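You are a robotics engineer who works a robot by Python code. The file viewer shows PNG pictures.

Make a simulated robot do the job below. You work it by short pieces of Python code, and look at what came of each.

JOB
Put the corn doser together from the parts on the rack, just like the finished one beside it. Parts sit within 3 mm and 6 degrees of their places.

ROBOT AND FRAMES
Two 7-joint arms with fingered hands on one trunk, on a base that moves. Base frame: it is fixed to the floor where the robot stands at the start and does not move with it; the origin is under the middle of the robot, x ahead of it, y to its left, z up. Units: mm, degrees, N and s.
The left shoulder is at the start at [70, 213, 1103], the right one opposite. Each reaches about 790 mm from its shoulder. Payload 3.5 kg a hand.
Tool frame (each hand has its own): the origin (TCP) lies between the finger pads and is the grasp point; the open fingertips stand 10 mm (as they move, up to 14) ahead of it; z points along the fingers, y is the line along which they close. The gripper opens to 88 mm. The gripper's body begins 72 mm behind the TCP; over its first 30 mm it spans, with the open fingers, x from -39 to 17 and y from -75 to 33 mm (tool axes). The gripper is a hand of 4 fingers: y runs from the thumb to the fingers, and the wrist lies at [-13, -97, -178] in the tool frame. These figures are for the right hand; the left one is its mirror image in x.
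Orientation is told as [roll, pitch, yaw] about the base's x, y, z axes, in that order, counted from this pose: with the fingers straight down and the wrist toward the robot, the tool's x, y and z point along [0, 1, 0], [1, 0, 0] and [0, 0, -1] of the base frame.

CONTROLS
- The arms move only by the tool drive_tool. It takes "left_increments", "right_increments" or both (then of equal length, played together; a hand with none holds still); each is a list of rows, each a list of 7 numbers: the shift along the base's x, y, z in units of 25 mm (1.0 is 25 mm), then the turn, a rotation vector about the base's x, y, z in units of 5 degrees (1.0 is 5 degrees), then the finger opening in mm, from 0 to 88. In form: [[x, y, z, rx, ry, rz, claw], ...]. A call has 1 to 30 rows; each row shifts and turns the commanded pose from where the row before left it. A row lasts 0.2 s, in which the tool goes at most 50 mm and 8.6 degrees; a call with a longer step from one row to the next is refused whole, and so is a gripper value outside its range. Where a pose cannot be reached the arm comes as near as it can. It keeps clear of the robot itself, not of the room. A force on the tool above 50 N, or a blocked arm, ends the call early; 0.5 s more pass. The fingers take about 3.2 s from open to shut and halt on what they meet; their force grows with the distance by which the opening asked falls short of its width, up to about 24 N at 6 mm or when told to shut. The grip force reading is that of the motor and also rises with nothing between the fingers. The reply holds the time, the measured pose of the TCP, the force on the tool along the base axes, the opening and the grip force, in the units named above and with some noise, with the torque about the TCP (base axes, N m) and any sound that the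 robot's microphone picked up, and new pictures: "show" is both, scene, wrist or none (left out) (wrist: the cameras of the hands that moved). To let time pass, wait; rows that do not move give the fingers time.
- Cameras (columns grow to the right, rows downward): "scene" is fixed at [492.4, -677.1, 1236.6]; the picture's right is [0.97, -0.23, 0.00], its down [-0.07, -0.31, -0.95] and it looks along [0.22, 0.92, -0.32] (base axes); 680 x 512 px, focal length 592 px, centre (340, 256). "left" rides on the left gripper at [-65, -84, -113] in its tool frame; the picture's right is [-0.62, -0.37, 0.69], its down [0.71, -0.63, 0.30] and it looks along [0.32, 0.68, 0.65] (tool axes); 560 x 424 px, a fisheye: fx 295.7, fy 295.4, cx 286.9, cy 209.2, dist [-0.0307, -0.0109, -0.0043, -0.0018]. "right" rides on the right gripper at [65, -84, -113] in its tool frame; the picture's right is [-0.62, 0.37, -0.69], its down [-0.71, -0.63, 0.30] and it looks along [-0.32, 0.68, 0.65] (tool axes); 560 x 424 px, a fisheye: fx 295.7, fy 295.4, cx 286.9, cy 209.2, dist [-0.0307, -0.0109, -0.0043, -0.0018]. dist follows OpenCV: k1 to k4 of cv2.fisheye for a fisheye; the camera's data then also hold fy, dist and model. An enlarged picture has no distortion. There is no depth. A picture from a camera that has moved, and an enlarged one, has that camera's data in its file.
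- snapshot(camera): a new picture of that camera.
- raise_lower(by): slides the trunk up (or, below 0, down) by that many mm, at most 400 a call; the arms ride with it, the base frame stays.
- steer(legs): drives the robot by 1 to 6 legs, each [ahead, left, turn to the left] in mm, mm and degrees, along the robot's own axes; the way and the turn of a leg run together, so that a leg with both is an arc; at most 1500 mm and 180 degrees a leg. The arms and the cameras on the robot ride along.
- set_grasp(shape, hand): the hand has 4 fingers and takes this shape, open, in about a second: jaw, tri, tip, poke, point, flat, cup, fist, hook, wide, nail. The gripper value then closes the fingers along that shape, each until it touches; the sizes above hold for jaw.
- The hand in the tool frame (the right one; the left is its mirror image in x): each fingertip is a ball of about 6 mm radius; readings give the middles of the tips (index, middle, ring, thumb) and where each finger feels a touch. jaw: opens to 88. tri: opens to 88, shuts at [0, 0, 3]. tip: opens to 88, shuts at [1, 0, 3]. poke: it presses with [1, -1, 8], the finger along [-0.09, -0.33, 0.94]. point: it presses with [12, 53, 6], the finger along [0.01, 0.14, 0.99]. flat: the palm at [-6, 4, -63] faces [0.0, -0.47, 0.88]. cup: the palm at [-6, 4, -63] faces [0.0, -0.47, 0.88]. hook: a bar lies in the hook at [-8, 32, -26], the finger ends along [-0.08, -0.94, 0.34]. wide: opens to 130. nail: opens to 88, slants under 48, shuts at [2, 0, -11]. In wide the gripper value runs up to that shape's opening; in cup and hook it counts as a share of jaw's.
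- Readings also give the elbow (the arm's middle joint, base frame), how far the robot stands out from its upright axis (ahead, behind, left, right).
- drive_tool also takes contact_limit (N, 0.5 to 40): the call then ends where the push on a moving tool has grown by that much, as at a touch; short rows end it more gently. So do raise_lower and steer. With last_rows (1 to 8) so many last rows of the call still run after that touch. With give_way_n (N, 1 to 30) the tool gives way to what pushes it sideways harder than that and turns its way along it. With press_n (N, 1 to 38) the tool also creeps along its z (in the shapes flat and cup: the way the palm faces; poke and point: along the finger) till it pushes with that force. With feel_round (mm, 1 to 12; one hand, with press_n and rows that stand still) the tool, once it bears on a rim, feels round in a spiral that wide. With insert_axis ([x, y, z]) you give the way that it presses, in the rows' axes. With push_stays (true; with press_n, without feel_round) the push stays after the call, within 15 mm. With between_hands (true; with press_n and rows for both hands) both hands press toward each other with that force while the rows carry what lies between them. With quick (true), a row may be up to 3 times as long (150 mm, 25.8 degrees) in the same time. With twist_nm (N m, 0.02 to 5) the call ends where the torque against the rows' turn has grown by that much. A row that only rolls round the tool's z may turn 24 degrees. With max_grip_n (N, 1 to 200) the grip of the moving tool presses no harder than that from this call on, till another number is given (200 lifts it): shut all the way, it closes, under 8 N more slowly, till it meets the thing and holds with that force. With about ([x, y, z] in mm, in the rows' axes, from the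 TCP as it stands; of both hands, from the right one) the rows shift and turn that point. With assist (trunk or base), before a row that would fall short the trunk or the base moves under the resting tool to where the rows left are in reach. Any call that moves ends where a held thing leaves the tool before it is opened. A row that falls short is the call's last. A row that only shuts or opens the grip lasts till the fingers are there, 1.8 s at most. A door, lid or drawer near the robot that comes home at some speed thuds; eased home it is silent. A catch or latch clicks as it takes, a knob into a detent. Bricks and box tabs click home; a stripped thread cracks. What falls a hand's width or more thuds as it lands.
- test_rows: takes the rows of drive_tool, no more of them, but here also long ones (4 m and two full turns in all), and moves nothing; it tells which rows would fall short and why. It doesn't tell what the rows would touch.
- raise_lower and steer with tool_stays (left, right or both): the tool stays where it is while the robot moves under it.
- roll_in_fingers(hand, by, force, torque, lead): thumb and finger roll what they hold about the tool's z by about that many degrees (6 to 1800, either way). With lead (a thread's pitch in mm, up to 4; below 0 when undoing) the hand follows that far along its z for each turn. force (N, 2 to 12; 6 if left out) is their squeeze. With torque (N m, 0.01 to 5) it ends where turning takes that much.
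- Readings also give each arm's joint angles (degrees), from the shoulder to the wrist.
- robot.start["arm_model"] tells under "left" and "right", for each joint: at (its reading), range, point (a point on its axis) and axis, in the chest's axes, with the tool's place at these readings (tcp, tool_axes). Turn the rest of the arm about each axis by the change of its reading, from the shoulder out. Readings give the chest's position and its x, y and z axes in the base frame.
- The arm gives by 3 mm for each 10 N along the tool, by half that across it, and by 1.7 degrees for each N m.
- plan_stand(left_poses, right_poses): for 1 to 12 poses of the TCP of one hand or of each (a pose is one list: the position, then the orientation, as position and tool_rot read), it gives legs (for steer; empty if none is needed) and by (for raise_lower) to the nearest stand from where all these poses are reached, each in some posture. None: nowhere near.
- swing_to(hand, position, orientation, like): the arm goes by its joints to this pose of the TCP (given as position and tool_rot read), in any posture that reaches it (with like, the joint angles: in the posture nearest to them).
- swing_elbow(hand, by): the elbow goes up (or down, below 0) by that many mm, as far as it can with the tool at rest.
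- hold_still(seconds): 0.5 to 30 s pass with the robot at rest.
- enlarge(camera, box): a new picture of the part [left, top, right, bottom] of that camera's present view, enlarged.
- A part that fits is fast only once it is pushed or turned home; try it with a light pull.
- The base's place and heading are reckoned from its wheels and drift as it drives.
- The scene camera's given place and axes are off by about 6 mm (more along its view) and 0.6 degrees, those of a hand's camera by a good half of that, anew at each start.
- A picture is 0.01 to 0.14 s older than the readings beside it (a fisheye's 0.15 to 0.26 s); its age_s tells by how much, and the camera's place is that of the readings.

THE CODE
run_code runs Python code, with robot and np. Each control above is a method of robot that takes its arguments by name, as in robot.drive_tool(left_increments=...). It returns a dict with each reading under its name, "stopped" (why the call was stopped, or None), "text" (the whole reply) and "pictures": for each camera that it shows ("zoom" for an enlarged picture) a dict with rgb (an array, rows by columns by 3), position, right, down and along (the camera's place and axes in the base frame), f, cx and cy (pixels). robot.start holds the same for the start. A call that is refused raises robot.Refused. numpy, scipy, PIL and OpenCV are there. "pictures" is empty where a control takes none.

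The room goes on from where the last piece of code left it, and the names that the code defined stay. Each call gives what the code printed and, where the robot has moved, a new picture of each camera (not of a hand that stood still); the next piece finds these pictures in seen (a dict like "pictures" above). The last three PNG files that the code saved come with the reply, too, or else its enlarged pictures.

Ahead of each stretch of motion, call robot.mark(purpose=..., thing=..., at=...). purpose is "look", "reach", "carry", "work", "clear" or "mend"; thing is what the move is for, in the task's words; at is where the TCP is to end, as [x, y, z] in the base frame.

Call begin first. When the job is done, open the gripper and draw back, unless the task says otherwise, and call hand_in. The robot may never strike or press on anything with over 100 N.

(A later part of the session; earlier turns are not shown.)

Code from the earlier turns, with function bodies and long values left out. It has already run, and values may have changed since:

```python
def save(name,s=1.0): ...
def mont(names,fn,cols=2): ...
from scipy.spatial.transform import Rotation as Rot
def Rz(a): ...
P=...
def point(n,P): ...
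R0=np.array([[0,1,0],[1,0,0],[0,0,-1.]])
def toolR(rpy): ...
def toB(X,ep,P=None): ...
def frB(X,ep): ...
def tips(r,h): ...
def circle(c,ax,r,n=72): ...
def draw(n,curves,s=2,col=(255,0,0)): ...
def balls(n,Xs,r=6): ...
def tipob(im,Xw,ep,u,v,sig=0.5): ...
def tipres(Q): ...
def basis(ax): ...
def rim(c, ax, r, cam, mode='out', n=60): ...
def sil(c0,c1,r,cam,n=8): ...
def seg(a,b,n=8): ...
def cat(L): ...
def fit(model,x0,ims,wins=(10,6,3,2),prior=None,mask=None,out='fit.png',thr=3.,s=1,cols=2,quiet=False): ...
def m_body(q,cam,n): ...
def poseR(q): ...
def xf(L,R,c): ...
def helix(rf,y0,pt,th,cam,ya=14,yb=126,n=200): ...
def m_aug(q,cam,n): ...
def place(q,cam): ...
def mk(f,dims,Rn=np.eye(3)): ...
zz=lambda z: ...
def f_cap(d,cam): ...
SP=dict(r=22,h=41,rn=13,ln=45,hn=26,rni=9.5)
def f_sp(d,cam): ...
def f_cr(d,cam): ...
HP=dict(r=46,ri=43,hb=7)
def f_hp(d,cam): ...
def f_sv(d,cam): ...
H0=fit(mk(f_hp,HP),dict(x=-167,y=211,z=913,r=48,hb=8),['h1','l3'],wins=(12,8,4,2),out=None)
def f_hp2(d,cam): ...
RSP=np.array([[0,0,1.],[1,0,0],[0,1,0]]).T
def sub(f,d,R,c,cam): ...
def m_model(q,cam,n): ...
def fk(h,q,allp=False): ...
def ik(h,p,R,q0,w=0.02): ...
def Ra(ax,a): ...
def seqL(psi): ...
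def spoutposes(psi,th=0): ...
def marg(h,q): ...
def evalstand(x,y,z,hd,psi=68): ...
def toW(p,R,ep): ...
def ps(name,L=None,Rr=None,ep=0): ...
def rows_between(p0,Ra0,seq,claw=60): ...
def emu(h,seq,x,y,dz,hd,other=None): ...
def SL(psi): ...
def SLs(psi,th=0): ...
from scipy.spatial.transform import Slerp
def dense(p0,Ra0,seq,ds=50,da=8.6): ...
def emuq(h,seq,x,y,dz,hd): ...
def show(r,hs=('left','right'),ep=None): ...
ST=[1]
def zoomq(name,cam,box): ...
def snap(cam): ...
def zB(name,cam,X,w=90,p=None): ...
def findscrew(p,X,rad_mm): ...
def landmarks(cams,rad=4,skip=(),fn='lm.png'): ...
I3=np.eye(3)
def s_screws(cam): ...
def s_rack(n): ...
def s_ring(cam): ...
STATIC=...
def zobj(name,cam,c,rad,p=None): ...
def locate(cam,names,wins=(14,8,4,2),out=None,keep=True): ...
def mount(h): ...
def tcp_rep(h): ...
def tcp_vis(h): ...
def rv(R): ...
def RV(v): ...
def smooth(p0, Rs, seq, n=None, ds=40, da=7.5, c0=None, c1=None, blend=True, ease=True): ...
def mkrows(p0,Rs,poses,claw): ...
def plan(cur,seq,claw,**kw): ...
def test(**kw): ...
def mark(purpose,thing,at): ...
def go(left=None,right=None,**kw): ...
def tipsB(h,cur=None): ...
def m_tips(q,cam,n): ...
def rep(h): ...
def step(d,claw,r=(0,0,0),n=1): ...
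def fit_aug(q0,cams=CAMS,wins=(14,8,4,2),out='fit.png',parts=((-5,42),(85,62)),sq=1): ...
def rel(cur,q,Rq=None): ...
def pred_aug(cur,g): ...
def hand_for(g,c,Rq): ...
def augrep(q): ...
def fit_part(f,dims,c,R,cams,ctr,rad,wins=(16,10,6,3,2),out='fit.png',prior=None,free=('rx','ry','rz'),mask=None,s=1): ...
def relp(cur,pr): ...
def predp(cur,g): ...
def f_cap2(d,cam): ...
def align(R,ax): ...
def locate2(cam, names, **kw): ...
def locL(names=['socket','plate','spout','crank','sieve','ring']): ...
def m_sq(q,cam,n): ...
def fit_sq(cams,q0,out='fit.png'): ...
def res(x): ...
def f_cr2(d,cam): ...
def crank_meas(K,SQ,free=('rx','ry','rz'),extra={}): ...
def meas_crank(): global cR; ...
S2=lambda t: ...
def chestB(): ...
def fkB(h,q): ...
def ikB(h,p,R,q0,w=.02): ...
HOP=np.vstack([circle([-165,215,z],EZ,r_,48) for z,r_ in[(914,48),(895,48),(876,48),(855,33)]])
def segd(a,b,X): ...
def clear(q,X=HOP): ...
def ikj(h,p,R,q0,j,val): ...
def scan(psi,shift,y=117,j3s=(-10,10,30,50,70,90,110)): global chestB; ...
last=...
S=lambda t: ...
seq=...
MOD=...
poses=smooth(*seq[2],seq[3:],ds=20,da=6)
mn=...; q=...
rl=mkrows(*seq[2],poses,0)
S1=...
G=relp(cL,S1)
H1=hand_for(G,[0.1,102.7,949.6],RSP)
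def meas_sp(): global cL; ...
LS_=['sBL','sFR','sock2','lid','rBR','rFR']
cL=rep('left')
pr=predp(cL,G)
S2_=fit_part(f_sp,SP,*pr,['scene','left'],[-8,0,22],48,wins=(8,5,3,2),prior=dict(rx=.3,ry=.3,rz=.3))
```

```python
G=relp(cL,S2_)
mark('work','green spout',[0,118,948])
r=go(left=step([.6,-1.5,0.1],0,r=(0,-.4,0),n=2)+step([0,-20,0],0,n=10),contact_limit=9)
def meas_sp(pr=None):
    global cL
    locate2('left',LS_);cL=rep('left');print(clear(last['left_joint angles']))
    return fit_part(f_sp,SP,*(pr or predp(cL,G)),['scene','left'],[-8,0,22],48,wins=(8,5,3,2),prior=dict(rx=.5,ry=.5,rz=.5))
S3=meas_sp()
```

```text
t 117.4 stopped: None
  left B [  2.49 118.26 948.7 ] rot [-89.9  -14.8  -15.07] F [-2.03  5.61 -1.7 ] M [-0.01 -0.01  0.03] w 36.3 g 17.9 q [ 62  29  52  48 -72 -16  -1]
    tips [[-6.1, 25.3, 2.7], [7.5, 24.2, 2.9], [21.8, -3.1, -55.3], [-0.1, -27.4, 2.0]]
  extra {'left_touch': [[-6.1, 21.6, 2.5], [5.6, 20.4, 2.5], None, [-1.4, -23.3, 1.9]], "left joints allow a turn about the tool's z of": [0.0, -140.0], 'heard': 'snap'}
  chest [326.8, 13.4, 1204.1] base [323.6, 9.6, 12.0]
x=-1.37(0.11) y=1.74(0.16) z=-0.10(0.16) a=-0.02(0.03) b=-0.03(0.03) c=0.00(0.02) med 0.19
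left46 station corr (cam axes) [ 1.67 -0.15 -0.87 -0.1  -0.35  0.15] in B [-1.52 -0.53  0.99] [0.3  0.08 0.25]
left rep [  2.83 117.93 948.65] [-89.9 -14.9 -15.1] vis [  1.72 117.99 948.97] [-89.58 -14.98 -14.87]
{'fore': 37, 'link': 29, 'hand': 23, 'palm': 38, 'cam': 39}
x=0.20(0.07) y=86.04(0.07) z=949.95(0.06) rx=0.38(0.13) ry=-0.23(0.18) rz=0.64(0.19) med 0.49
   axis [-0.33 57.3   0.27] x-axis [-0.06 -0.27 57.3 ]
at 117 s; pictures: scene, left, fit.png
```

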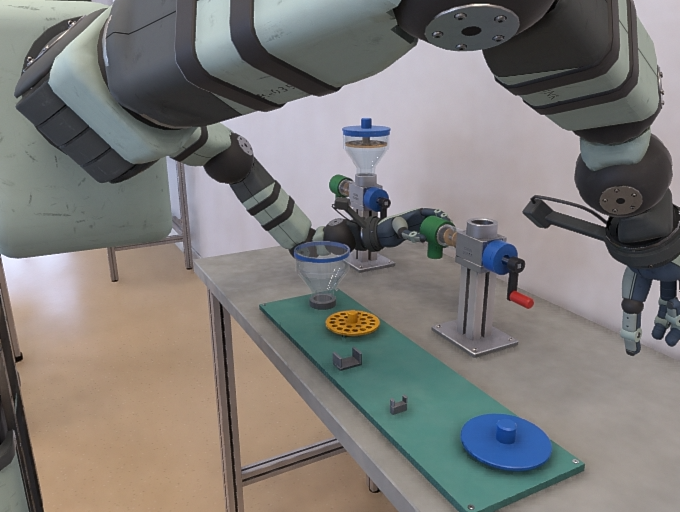

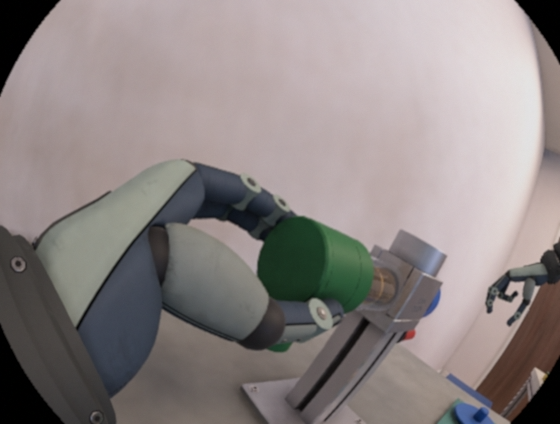

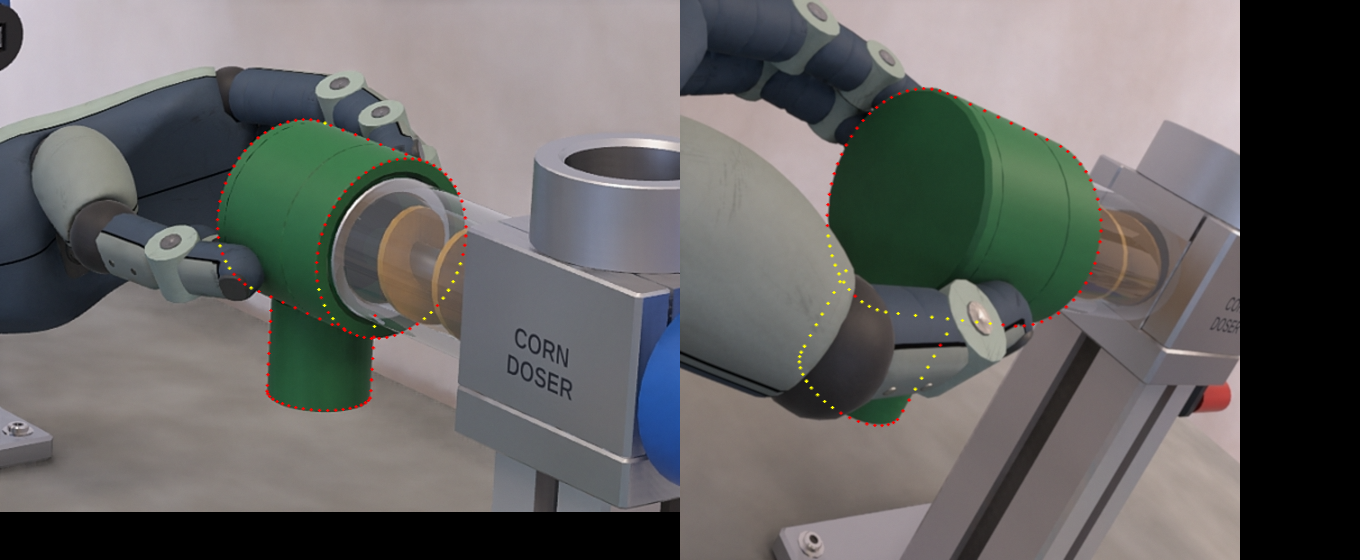

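```python
r=go(left=step([-.7,8,-.4],0,n=5))
Fy=(Rz(P['B1'][2]).T@r['left_wrist_force'])[1]
S4=meas_sp(S3)
if Fy<-1.5 and S4[0][1]<87:
    mark('clear','green spout',[0,160,975])
    r=go(left=step([0,0,0],60))
    S5=meas_sp(S4)
```

```text
t 118.6 stopped: None
  left B [  3.06 117.69 949.4 ] rot [-89.95 -14.57 -15.31] F [-0.39 -3.83 -0.2 ] M [0.01 0.06 0.09] w 35.9 g 17.5 q [ 61  30  52  47 -72 -16   0]
    tips [[-6.9, 24.9, 2.7], [7.5, 24.2, 2.9], [21.8, -3.1, -55.3], [-0.1, -27.4, 2.0]]
  extra {'left_touch': [[-6.1, 21.5, 3.3], [6.0, 21.2, 2.9], None, [-1.5, -23.9, 2.0]], "left joints allow a turn about the tool's z of": [0.0, -140.0]}
  chest [328.5, 10.6, 1204.8] base [323.7, 9.4, 12.0]
x=0.84(0.11) y=0.32(0.17) z=-0.69(0.17) a=0.05(0.03) b=0.00(0.03) c=-0.20(0.02) med 0.20
left47 station corr (cam axes) [ 2.69 -0.35 -1.34  0.02 -0.5   0.1 ] in B [-2.36 -0.86  1.68] [0.24 0.08 0.44]
left rep [  3.05 118.09 947.64] [-89.89 -14.65 -15.31] vis [  1.47 118.12 948.74] [-89.58 -14.9  -14.93]
{'fore': 37, 'link': 29, 'hand': 24, 'palm': 39, 'cam': 39}
x=0.00(0.06) y=85.72(0.06) z=949.95(0.05) rx=0.01(0.10) ry=-0.02(0.15) rz=0.04(0.17) med 0.29
   axis [-0.37 57.3   0.27] x-axis [-0.07 -0.27 57.3 ]
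t 120.1 stopped: None
  left B [  2.63 121.53 949.  ] rot [-89.93 -14.65 -15.23] F [-0.1   0.03 -0.3 ] M [-0.01 -0.01  0.  ] w 59.7 g 0.1 q [ 61  30  52  47 -72 -16   0]
    tips [[-6.8, 35.7, 3.2], [7.2, 37.0, 2.4], [21.2, -5.7, -47.2], [-0.1, -37.1, 2.1]]
  extra {'left_mean force': [0.56, -1.14, -0.28], 'right_mean force': [0.08, 0.07, 0.02], "left joints allow a turn about the tool's z of": [0.0, -140.0]}
  chest [327.8, 11.1, 1204.4] base [323.6, 9.6, 12.0]
x=0.30(0.11) y=-0.86(0.16) z=-0.19(0.16) a=0.03(0.03) b=0.08(0.03) c=0.10(0.02) med 0.20
left48 station corr (cam axes) [ 2.35 -0.68 -2.15  0.05 -0.37  0.14] in B [-2.66  0.    1.88] [ 0.21 -0.    0.34]
left rep [  3.08 121.21 947.46] [-89.91 -14.71 -15.19] vis [  1.06 121.91 948.95] [-89.64 -14.94 -14.95]
{'fore': 39, 'link': 31, 'hand': 25, 'palm': 39, 'cam': 40}
x=0.03(0.07) y=85.69(0.06) z=949.98(0.06) rx=-0.16(0.12) ry=0.20(0.19) rz=0.06(0.17) med 0.31
   axis [-0.43 57.3   0.12] x-axis [ 0.13 -0.12 57.3 ]
at 120 s; pictures: scene, left, fit.png
```

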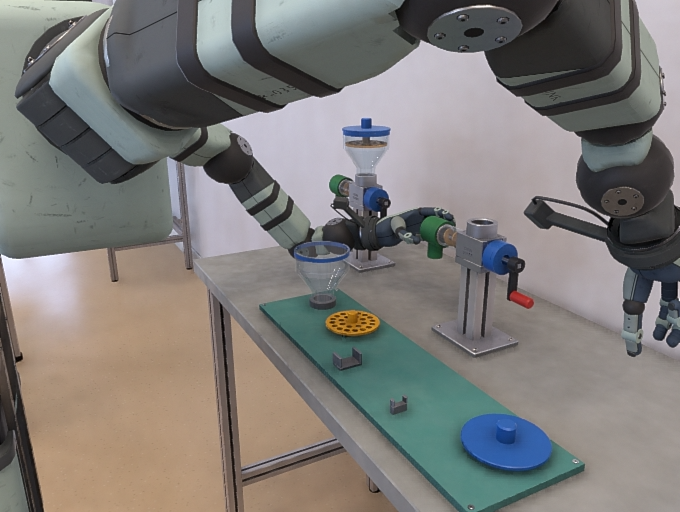

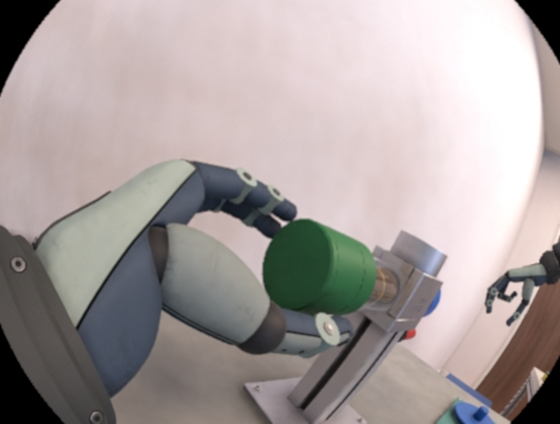

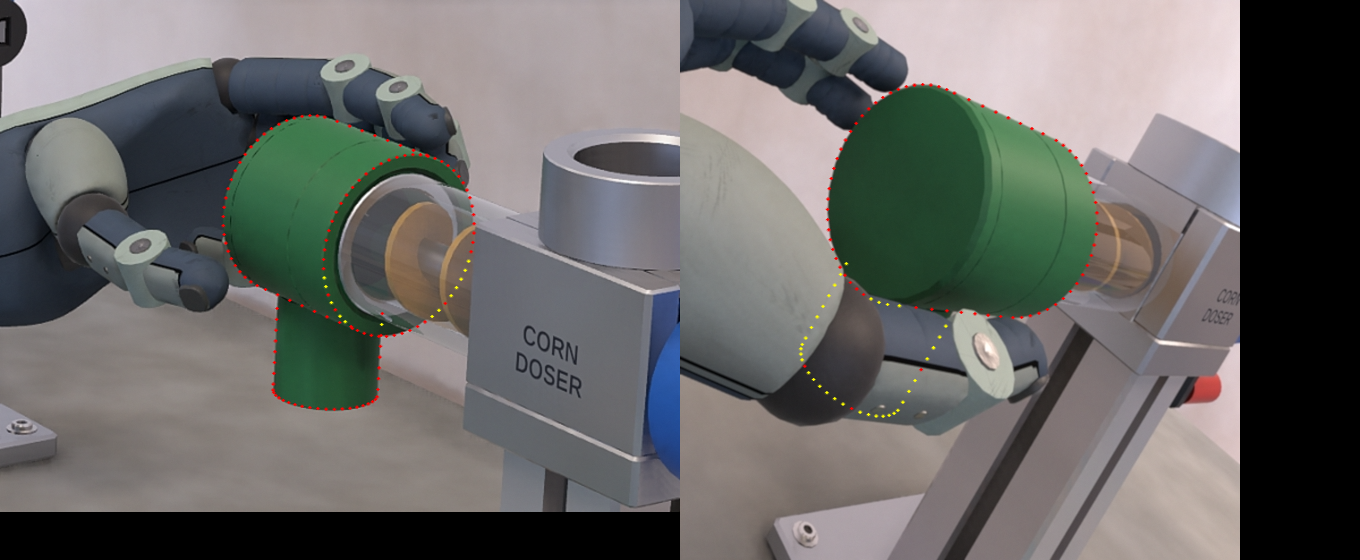

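```python
RH=Ra('z',-30)@R0
sl=Slerp([0,1],Rot.from_matrix([cL[1],RH]));S=lambda t:sl(t).as_matrix()
seq=[([1,146,952],S(0)),([-8,162,980],S(.06)),([-70,185,990],S(.55)),([-140,208,965],S(.95)),([-165,215,942],S(1))]
poses=smooth(*cL,seq,ds=28,da=7);q=np.array(last['left_joint angles'])
for k,(p,R) in enumerate(poses):
    q,e=ikB('left',p,R,q,w=.05)
    th=segd(p+R@[0,-40,3],p+R@[0,-40,-70],HOP)-15;fi=segd(p+R@[0,40,3],p+R@[0,45,-40],HOP)-20
    print(k,np.round(p),np.round(q).astype(int),'%.1f'%e,'hop',min(clear(q).values()),round(th),round(fi),'mod',min(clear(q,MOD).values())-8)
rl=mkrows(*cL,poses,86)
test(left=rl+plan(seq[-1],[([-165,215,903],RH),([-165,215,935],RH),([-100,130,1060],RH),([0,0,1105],RH),([0,0,1070],RH)],86,n=30-len(rl),ease=False))
```

```text
0 [  1. 130. 950.] [ 60  31  56  48 -70 -19  -1] 0.0 hop 30 69 153 mod 37
1 [  1. 147. 953.] [ 60  34  58  49 -70 -22  -1] 0.0 hop 40 69 151 mod 33
2 [ -6. 159. 975.] [ 69  41  52  63 -65 -21  -8] 0.1 hop 52 75 152 mod 33
3 [-15. 165. 981.] [ 77  46  46  72 -59 -20 -15] 0.0 hop 60 74 148 mod 37
4 [-24. 168. 983.] [ 85  48  40  80 -54 -19 -21] 0.0 hop 67 69 140 mod 45
5 [-33. 171. 984.] [ 93  51  35  86 -48 -18 -27] 0.0 hop 75 63 133 mod 55
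6 [-42. 175. 986.] [101  52  30  92 -41 -16 -32] 0.0 hop 84 58 126 mod 56
7 [-51. 178. 987.] [109  52  25  98 -35 -14 -37] 0.0 hop 90 53 118 mod 60
8 [-60. 181. 988.] [116  52  20 103 -29 -12 -40] 0.0 hop 92 51 111 mod 68
9 [-69. 185. 990.] [123  51  16 107 -24  -9 -43] 0.0 hop 94 50 104 mod 77
10 [-82. 189. 986.] [129  50  13 111 -19  -6 -46] 0.0 hop 90 46 91 mod 89
11 [-94. 193. 981.] [133  48  10 116 -14  -2 -48] 0.0 hop 86 44 78 mod 102
12 [-107.  197.  977.] [137  45   8 120 -10   2 -50] 0.0 hop 83 45 64 mod 115
13 [-119.  201.  972.] [140  42   7 124  -6   7 -50] 0.0 hop 80 48 52 mod 130
14 [-132.  205.  968.] [142  38   7 127  -2  11 -50] 0.0 hop 78 47 40 mod 145
15 [-146.  210.  959.] [142  35   7 131   1  16 -50] 0.0 hop 73 34 25 mod 160
16 [-159.  213.  947.] [141  35   7 133   2  21 -51] 0.0 hop 66 18 11 mod 168
17 [-165.  215.  942.] [140  34   7 134   2  22 -52] 0.0 hop 63 11 6 mod 171
test {'left': 30} ok
at 120 s; pictures: scene
```

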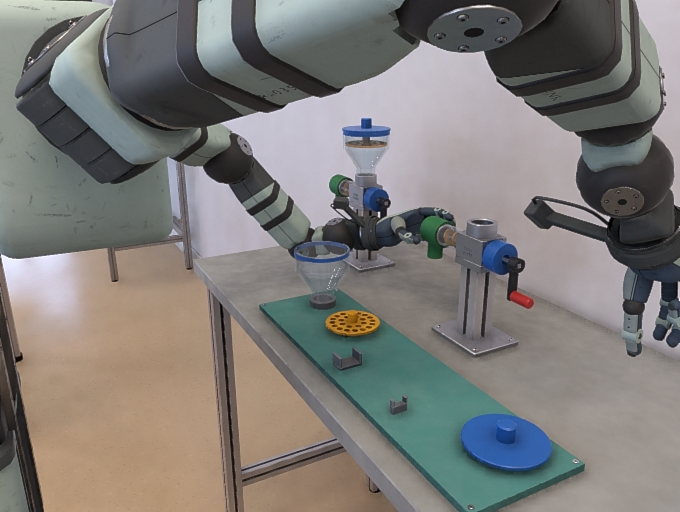

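```python
seq[-1]=([-165,215,947],RH);rl=plan(cL,seq,86,ds=28,da=7)
mark('reach','hopper',[-165,215,900])
r=go(left=rl)
r=robot.set_grasp(shape='wide',hand='left');last=r;ST[0]+=1;show(r,['left'])
STATIC['spouton']=(lambda cam:sub(f_sp,SP,S5[1],S5[0],cam),[0,107,940],46)
P['s_left%d'%ST[0]]=np.zeros(6)
locate2('left',['hopper','ring','sieve','plate','spouton','sock2'],out='a.png');cL=rep('left')
T=tipsB('left');print(T)
for c in('scene','left'): zobj('t_'+c,c,[-165,215,925],90)
mont([draw('t_'+c,balls('t_'+c,T),1) for c in('scene','left')],'b.png')
```

```text
t 124.7 stopped: None
  left B [-163.3   215.66  947.5 ] rot [ -0.19   0.47 -29.94] F [0.24 0.14 0.1 ] M [ 0.02 -0.04 -0.02] w 79.6 g 0.1 q [142  20  -4 134 -13  21 -48]
    tips [[-7.4, 48.4, 2.2], [6.5, 48.8, 2.9], [21.2, -5.7, -47.2], [0.5, -48.5, 0.6]]
  extra {"left joints allow a turn about the tool's z of": [170.0, -50.0]}
  chest [327.3, 10.8, 1204.1] base [323.6, 9.5, 12.0]
t 125.7 stopped: None
  left B [-163.3   215.66  947.5 ] rot [ -0.19   0.47 -29.94] F [ 0.82 -0.01 -0.7 ] M [-0.   -0.01 -0.01] w 128.8 g 0.0 q [142  20  -4 134 -13  21 -48]
    tips [[-5.0, 69.1, -12.1], [9.5, 68.6, -10.3], [23.7, 62.0, -9.7], [1.7, -69.8, -11.9]]
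  chest [327.4, 10.8, 1204.1] base [323.6, 9.5, 12.0]
x=2.23(0.07) y=2.30(0.11) z=0.96(0.10) a=-0.13(0.02) b=0.18(0.02) c=-0.08(0.02) med 0.32
left50 station corr (cam axes) [ 2.9  -1.43 -0.88 -0.08 -0.22  0.06] in B [-2.22 -2.3  -0.99] [ 0.13 -0.18  0.08]
left rep [-162.21  214.91  949.05] [ -0.19   0.49 -30.01] vis [-164.12  212.99  948.42] [ -0.02   0.35 -29.94]
[[-106.66  174.16  960.13]
 [ -99.87  186.98  958.31]
 [ -98.51  202.58  957.72]
 [-223.69  249.28  960.73]]
at 126 s; pictures: scene, left, a.png, b.png
```

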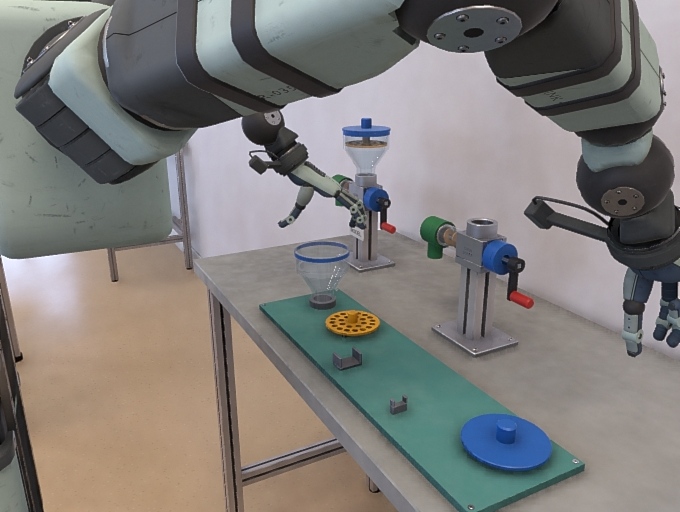

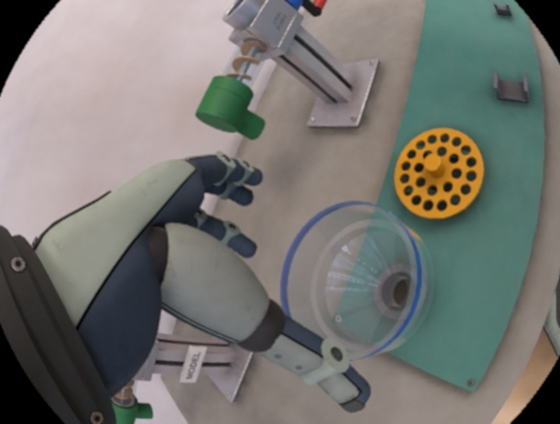

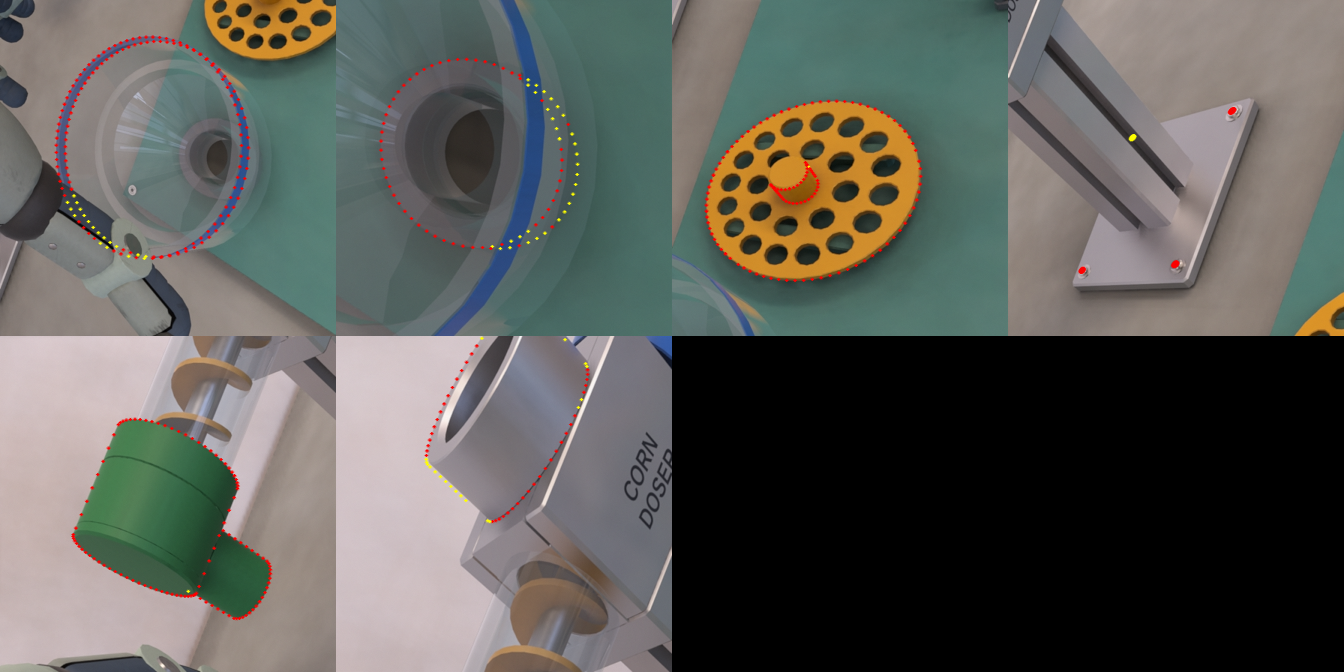

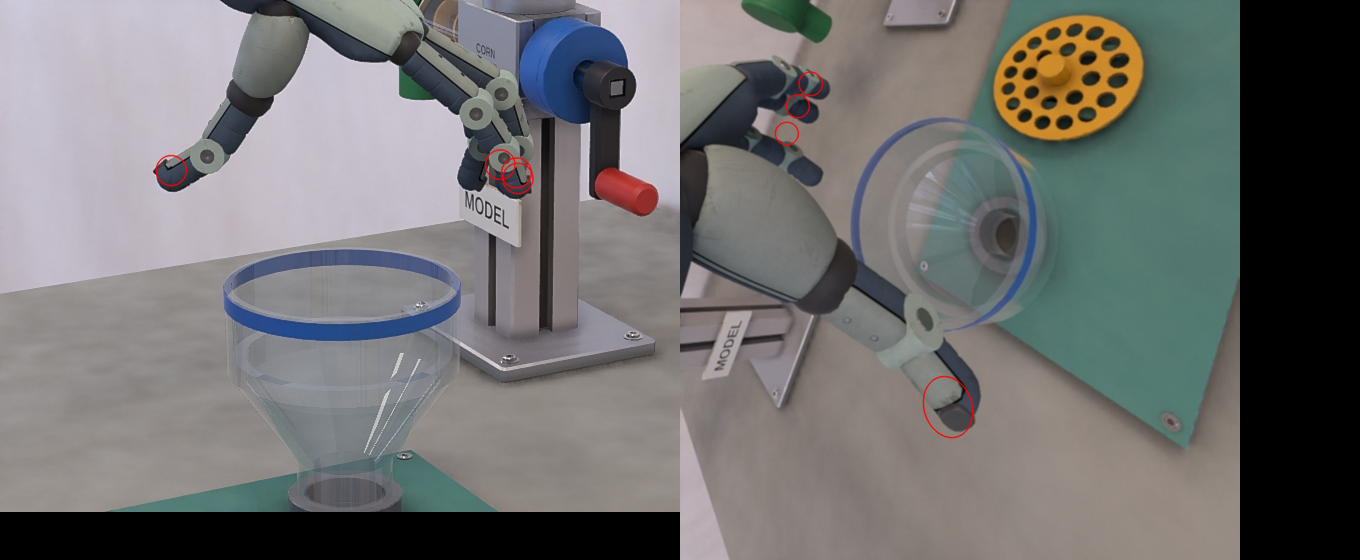

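```python
tgt=np.array([-165,214.8,901])-RH@[4.7,0,0]
r=go(left=plan(cL,[(tgt+[0,0,20],RH),(tgt,RH)],118,n=8)+step([0,0,0],118),contact_limit=4)
LH_=['sieve','plate','spouton','rFL','ring']
locate2('left',LH_+['hopper']);cL=rep('left');print(tgt)
T=tipsB('left');print(T,np.hypot(T[:,0]+165,T[:,1]-214.8))
for c in('scene','left'): zobj('t_'+c,c,[-165,215,905],80)
mont([draw('t_'+c,balls('t_'+c,T),1) for c in('scene','left')],'b.png')
```

```text
t 128.1 stopped: None
  left B [-165.93  211.6   899.6 ] rot [ -0.19   0.47 -29.94] F [ 0.97 -0.26  0.2 ] M [ 0.02 -0.01  0.  ] w 117.8 g 0.0 q [130  22  -2 131 -16  28 -52]
    tips [[-4.9, 64.8, -7.3], [8.2, 65.7, -5.9], [22.6, 66.1, -10.0], [-0.3, -65.3, -7.8]]
  extra {"left joints allow a turn about the tool's z of": [170.0, -20.0]}
  chest [327.6, 10.9, 1204.1] base [323.6, 9.5, 12.0]
x=-0.32(0.06) y=-1.17(0.10) z=-1.38(0.07) a=-0.05(0.02) b=-0.08(0.02) c=-0.01(0.02) med 0.27
left51 station corr (cam axes) [ 1.33 -0.82 -1.62 -0.14 -0.15  0.09] in B [-1.91 -1.14  0.4 ] [ 0.18 -0.1   0.09]
left rep [-165.89  211.87  899.98] [ -0.25   0.4  -30.05] vis [-167.64  211.24  900.6 ] [ -0.04   0.35 -29.96]
[-167.35  210.73  901.  ]
[[-113.9   174.62  907.54]
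 [-106.59  185.53  906.11]
 [ -99.02  197.8   910.17]
 [-224.31  243.58  908.77]] [65.   65.34 68.13 65.93]
at 128 s; pictures: scene, left, b.png
```

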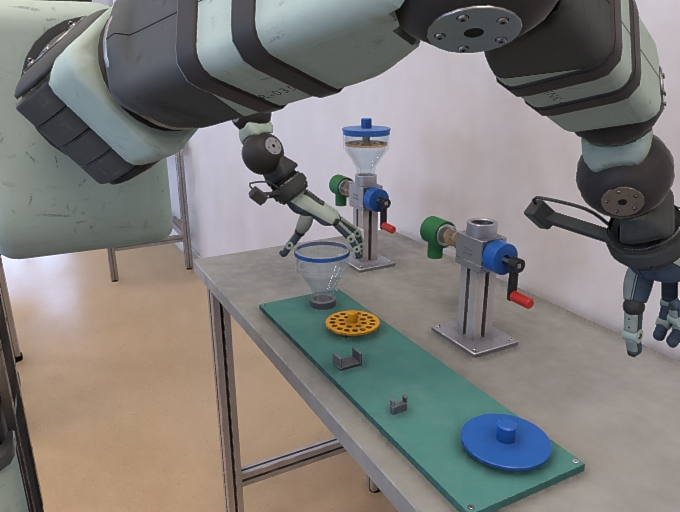

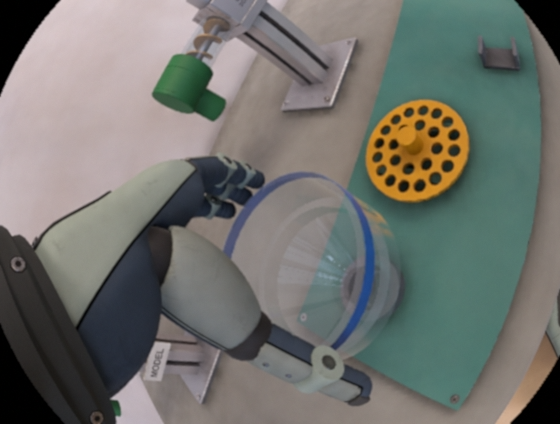

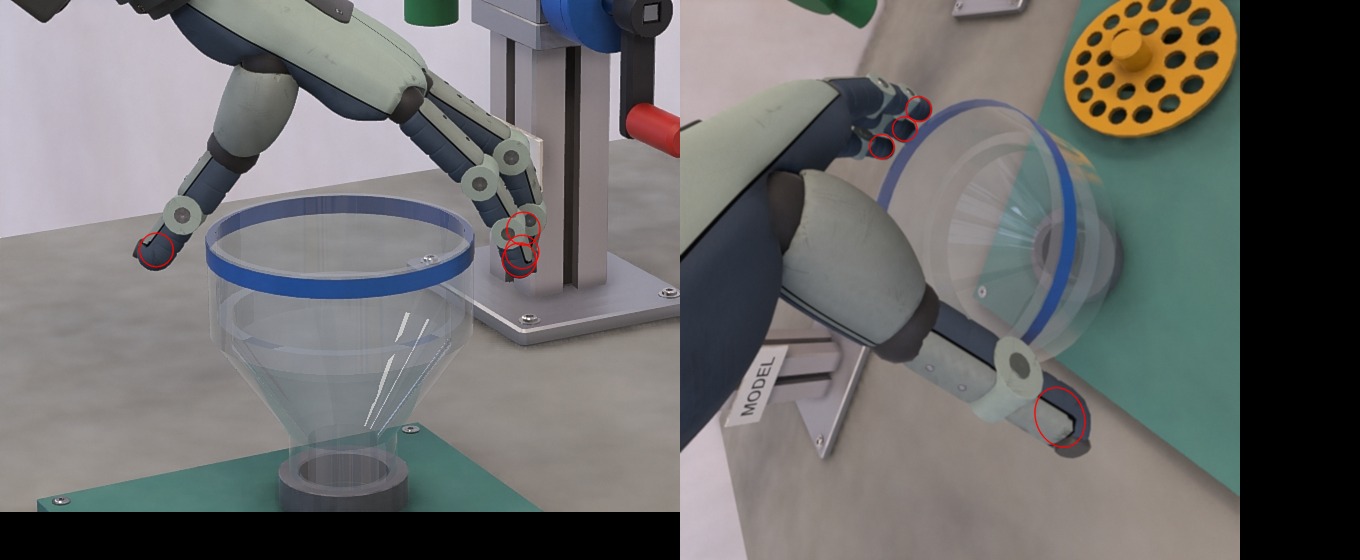

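```python
r=go(left=step([0,0,0],0,n=3),max_grip_n=11)
locate2('left',LH_);cL=rep('left')
def f_hp3(d,cam): return f_hp(d,cam)+[sil(zz(-78),zz(-90),19.8,cam)]
Hg=fit_part(f_hp3,HP,[H0['x'],H0['y'],H0['z']],I3,['scene','left'],[0,0,-25],85,wins=(8,5,3,2),free=('rx','ry'))
```

```text
t 130.1 stopped: None
  left B [-166.19  211.77  900.  ] rot [ -0.19   0.47 -29.94] F [-0.89  0.55  0.8 ] M [-0.    0.03  0.04] w 97.3 g 11.0 q [131  22  -2 131 -16  28 -52]
    tips [[-5.3, 52.9, -0.8], [9.4, 51.7, 1.6], [24.2, 48.9, -0.1], [-0.8, -52.2, 0.1]]
  extra {'left_mean force': [0.03, 0.08, 0.76], 'left_touch': [[-5.3, 46.9, -14.8], [9.3, 48.0, 1.5], [22.0, 46.1, 0.5], [-1.3, -46.8, -10.3]], 'right_mean force': [-0.18, -0.01, 0.07], "left joints allow a turn about the tool's z of": [170.0, -20.0]}
  chest [327.1, 11.0, 1203.0] base [323.6, 9.5, 12.0]
x=0.15(0.07) y=0.62(0.12) z=0.38(0.11) a=-0.11(0.03) b=-0.03(0.02) c=-0.08(0.02) med 0.28
left52 station corr (cam axes) [ 1.91 -1.25 -1.45 -0.28 -0.17  0.11] in B [-2.05 -1.76  0.01] [ 0.29 -0.07  0.17]
left rep [-166.11  212.04  900.42] [ -0.25   0.42 -30.04] vis [-168.08  211.12  900.65] [  0.06   0.43 -29.87]
x=-165.68(0.06) y=214.71(0.07) z=913.08(0.05) rx=0.02(0.06) ry=0.05(0.06) med 0.24
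   axis [ 0.05 -0.02 57.3 ] x-axis [57.3   0.   -0.05]
at 130 s; pictures: scene, left, fit.png
```

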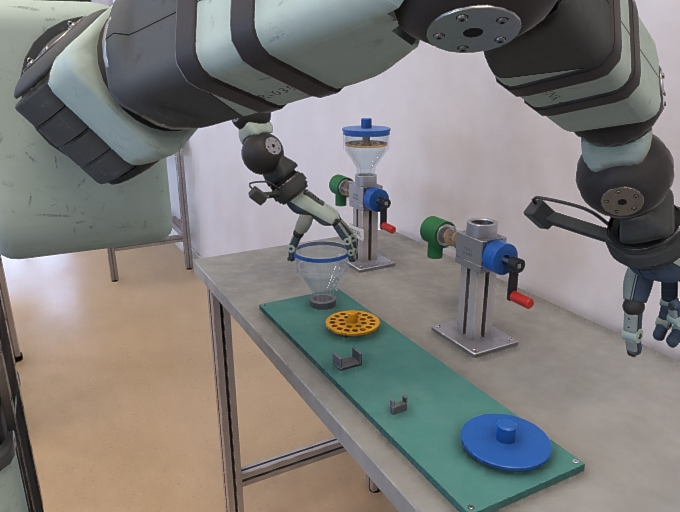

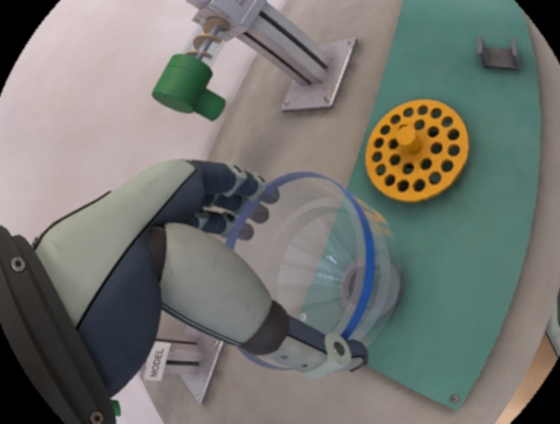

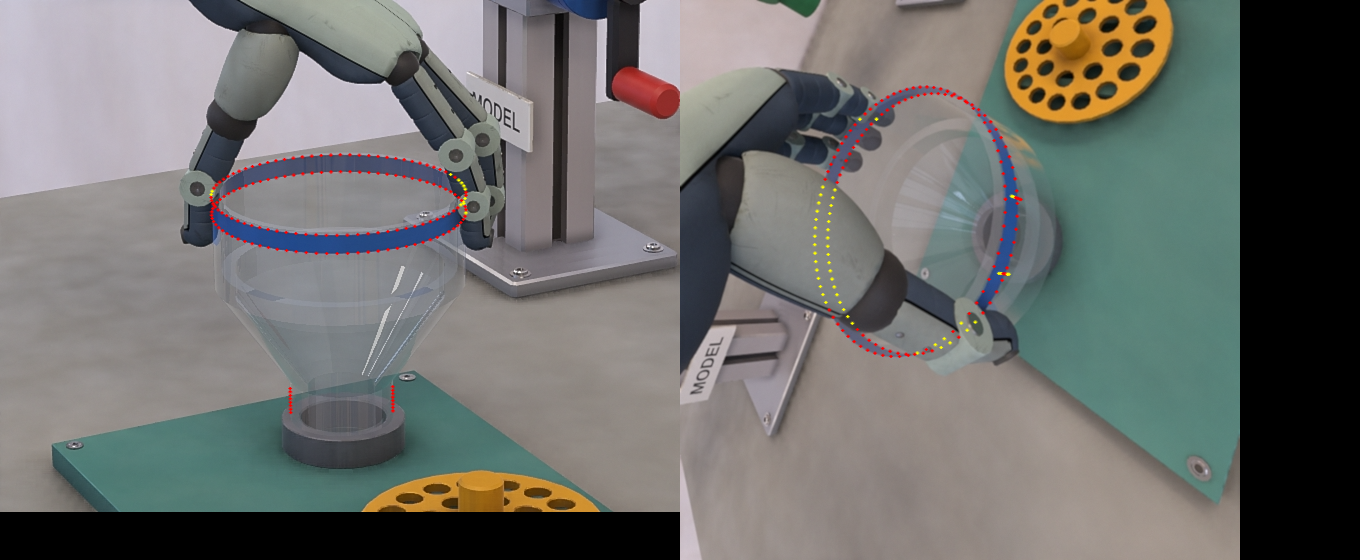

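```python
G=relp(cL,Hg)
mark('carry','hopper',[-2,-4,1073])
r=go(left=plan(cL,[(cL[0]+[0.6,0,38],cL[1])],0,n=7))
locate2('left',LH_);cL=rep('left');pr=predp(cL,G);print(pr[0])
H2=fit_part(f_hp3,HP,*pr,['scene','left'],[0,0,-35],85,wins=(14,8,5,3,2),free=('rx','ry'))
zB('sp','scene',H2[0]-[0,0,100],70);save('sp',2)
```

```text
t 131.8 stopped: None
  left B [-165.38  210.94  935.6 ] rot [ -0.31   0.4  -29.84] F [ 0.29 -0.08 -1.3 ] M [-0.01  0.02  0.  ] w 94.5 g 11.0 q [139  20  -3 134 -14  24 -49]
    tips [[-5.0, 53.6, -0.2], [8.6, 51.9, 2.5], [23.5, 49.5, 0.5], [0.0, -52.6, 0.2]]
  extra {'left_touch': [[-5.1, 46.7, -14.4], [8.3, 47.5, 3.1], [20.3, 46.5, -0.6], [-0.2, -47.0, -12.4]], "left joints allow a turn about the tool's z of": [160.0, -50.0]}
  chest [327.4, 11.0, 1203.0] base [323.6, 9.5, 12.0]
x=0.63(0.10) y=0.45(0.13) z=1.30(0.12) a=0.04(0.03) b=0.10(0.03) c=0.02(0.02) med 0.27
left53 station corr (cam axes) [ 3.36 -1.16 -1.03 -0.2  -0.26  0.11] in B [-2.67 -2.2  -1.29] [ 0.26 -0.17  0.14]
left rep [-165.16  211.93  936.98] [ -0.25   0.49 -30.  ] vis [-167.55  210.45  936.08] [  0.05   0.38 -29.86]
[-165.17  214.05  948.51]
x=-165.40(0.07) y=214.80(0.08) z=948.52(0.05) rx=0.78(0.06) ry=-0.22(0.07) med 0.26
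   axis [-0.22 -0.78 57.29] x-axis [57.3   0.01  0.22]
at 132 s; pictures: scene, left, fit.png, sp.png
```

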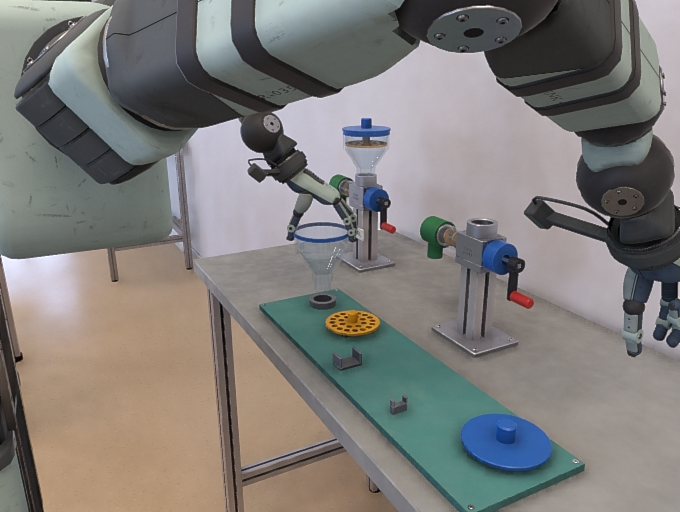

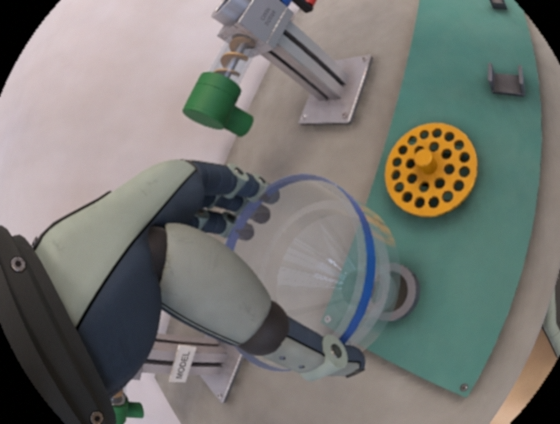

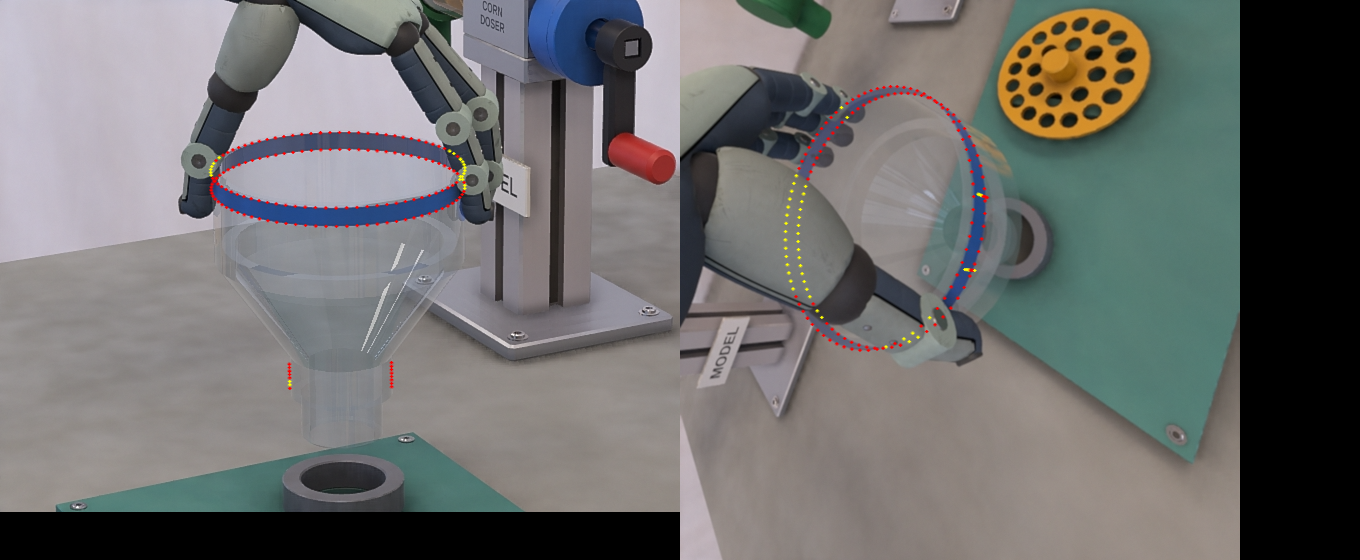

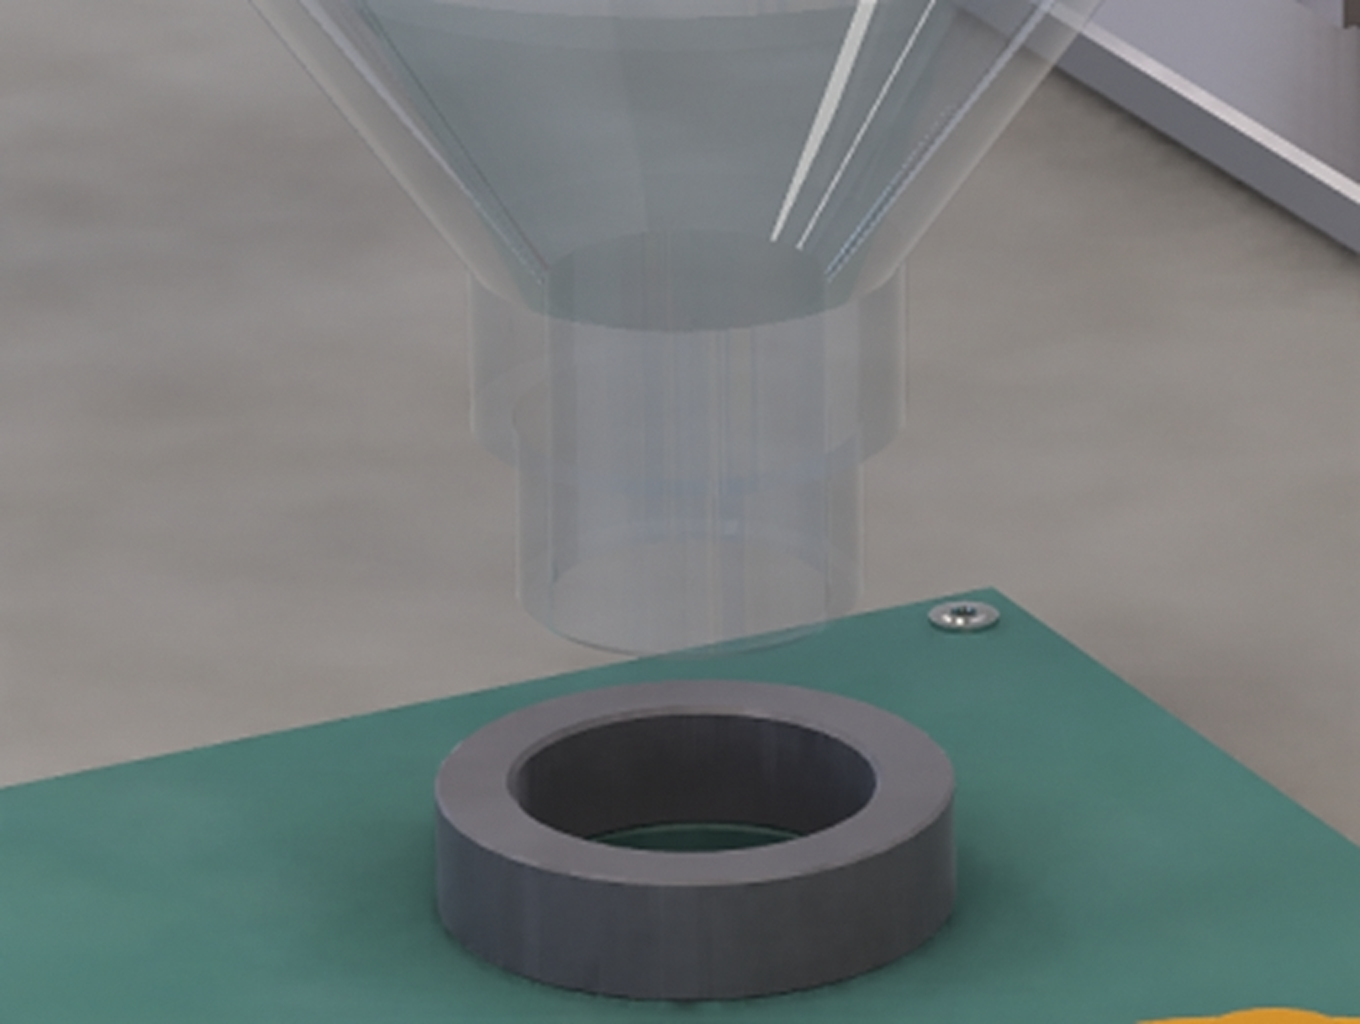

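```python
def f_hp4(d,cam): return f_hp(d,cam)+([sil(zz(-78),zz(-90),19.8,cam),sil(zz(-95),zz(-107),15.7,cam)] if np.linalg.norm(cam)>400 else [])
G=relp(cL,H2)
hf=lambda c:hand_for(G,c,I3)
seq=[hf([-150,180,1000]),hf([-115,110,1070]),hf([-62,42,1120]),hf([-10,6,1125]),hf([0.1,0.15,1120]),hf([0.1,0.15,1112])]
rl=plan(cL,seq,0,ds=26)
if test(left=rl+step([0,0,-32],0)):
    r=go(left=rl)
    TOP=['sock2','plate','spouton','capon','crankon','sieve','lid']
    locate2('left',TOP,out='a.png');cL=rep('left');pr=predp(cL,G);print(pr[0])
    H3=fit_part(f_hp4,HP,*pr,['scene','left'],[0,0,-45],85,wins=(14,8,5,3,2),free=('rx','ry'));print('spigot',H3[0]+H3[1]@zz(-109))
```

```text
test {'left': 18} ok
t 135.7 stopped: None
  left B [   1.84   -4.47 1099.8 ] rot [ -0.81   0.11 -30.04] F [-0.34 -0.12 -0.6 ] M [0.02 0.01 0.02] w 96.6 g 10.9 q [142 -10  20  84   0 -20  -7]
    tips [[-4.8, 52.5, 0.8], [9.4, 51.0, 2.8], [23.5, 49.5, 0.5], [0.0, -52.2, -0.8]]
  extra {'left_touch': [[-5.0, 46.3, -13.6], [9.4, 47.9, 3.7], [21.1, 45.1, 0.2], [0.2, -48.2, -9.4]], "left joints allow a turn about the tool's z of": [70.0, -20.0]}
  chest [327.5, 10.3, 1203.9] base [323.6, 9.5, 12.0]
x=-2.06(0.12) y=-1.85(0.16) z=-0.38(0.08) a=0.22(0.03) b=-0.32(0.02) c=-0.03(0.02) med 0.46
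left54 station corr (cam axes) [ 1.13  0.07  0.15 -0.2   0.07 -0.1 ] in B [-0.62 -0.36 -0.89] [0.04 0.15 0.17]
left rep [   1.12   -3.7  1100.47] [ -0.83   0.18 -30.06] vis [   0.18   -3.69 1099.33] [ -0.83   0.34 -29.89]
[   2.38    0.84 1111.7 ]
x=1.91(0.07) y=0.56(0.08) z=1112.38(0.04) rx=-0.41(0.06) ry=0.46(0.05) med 0.27
   axis [ 0.42  0.49 57.3 ] x-axis [57.3  -0.01 -0.42]
spigot [   1.12   -0.36 1003.39]
at 136 s; pictures: scene, left, a.png, fit.png
```

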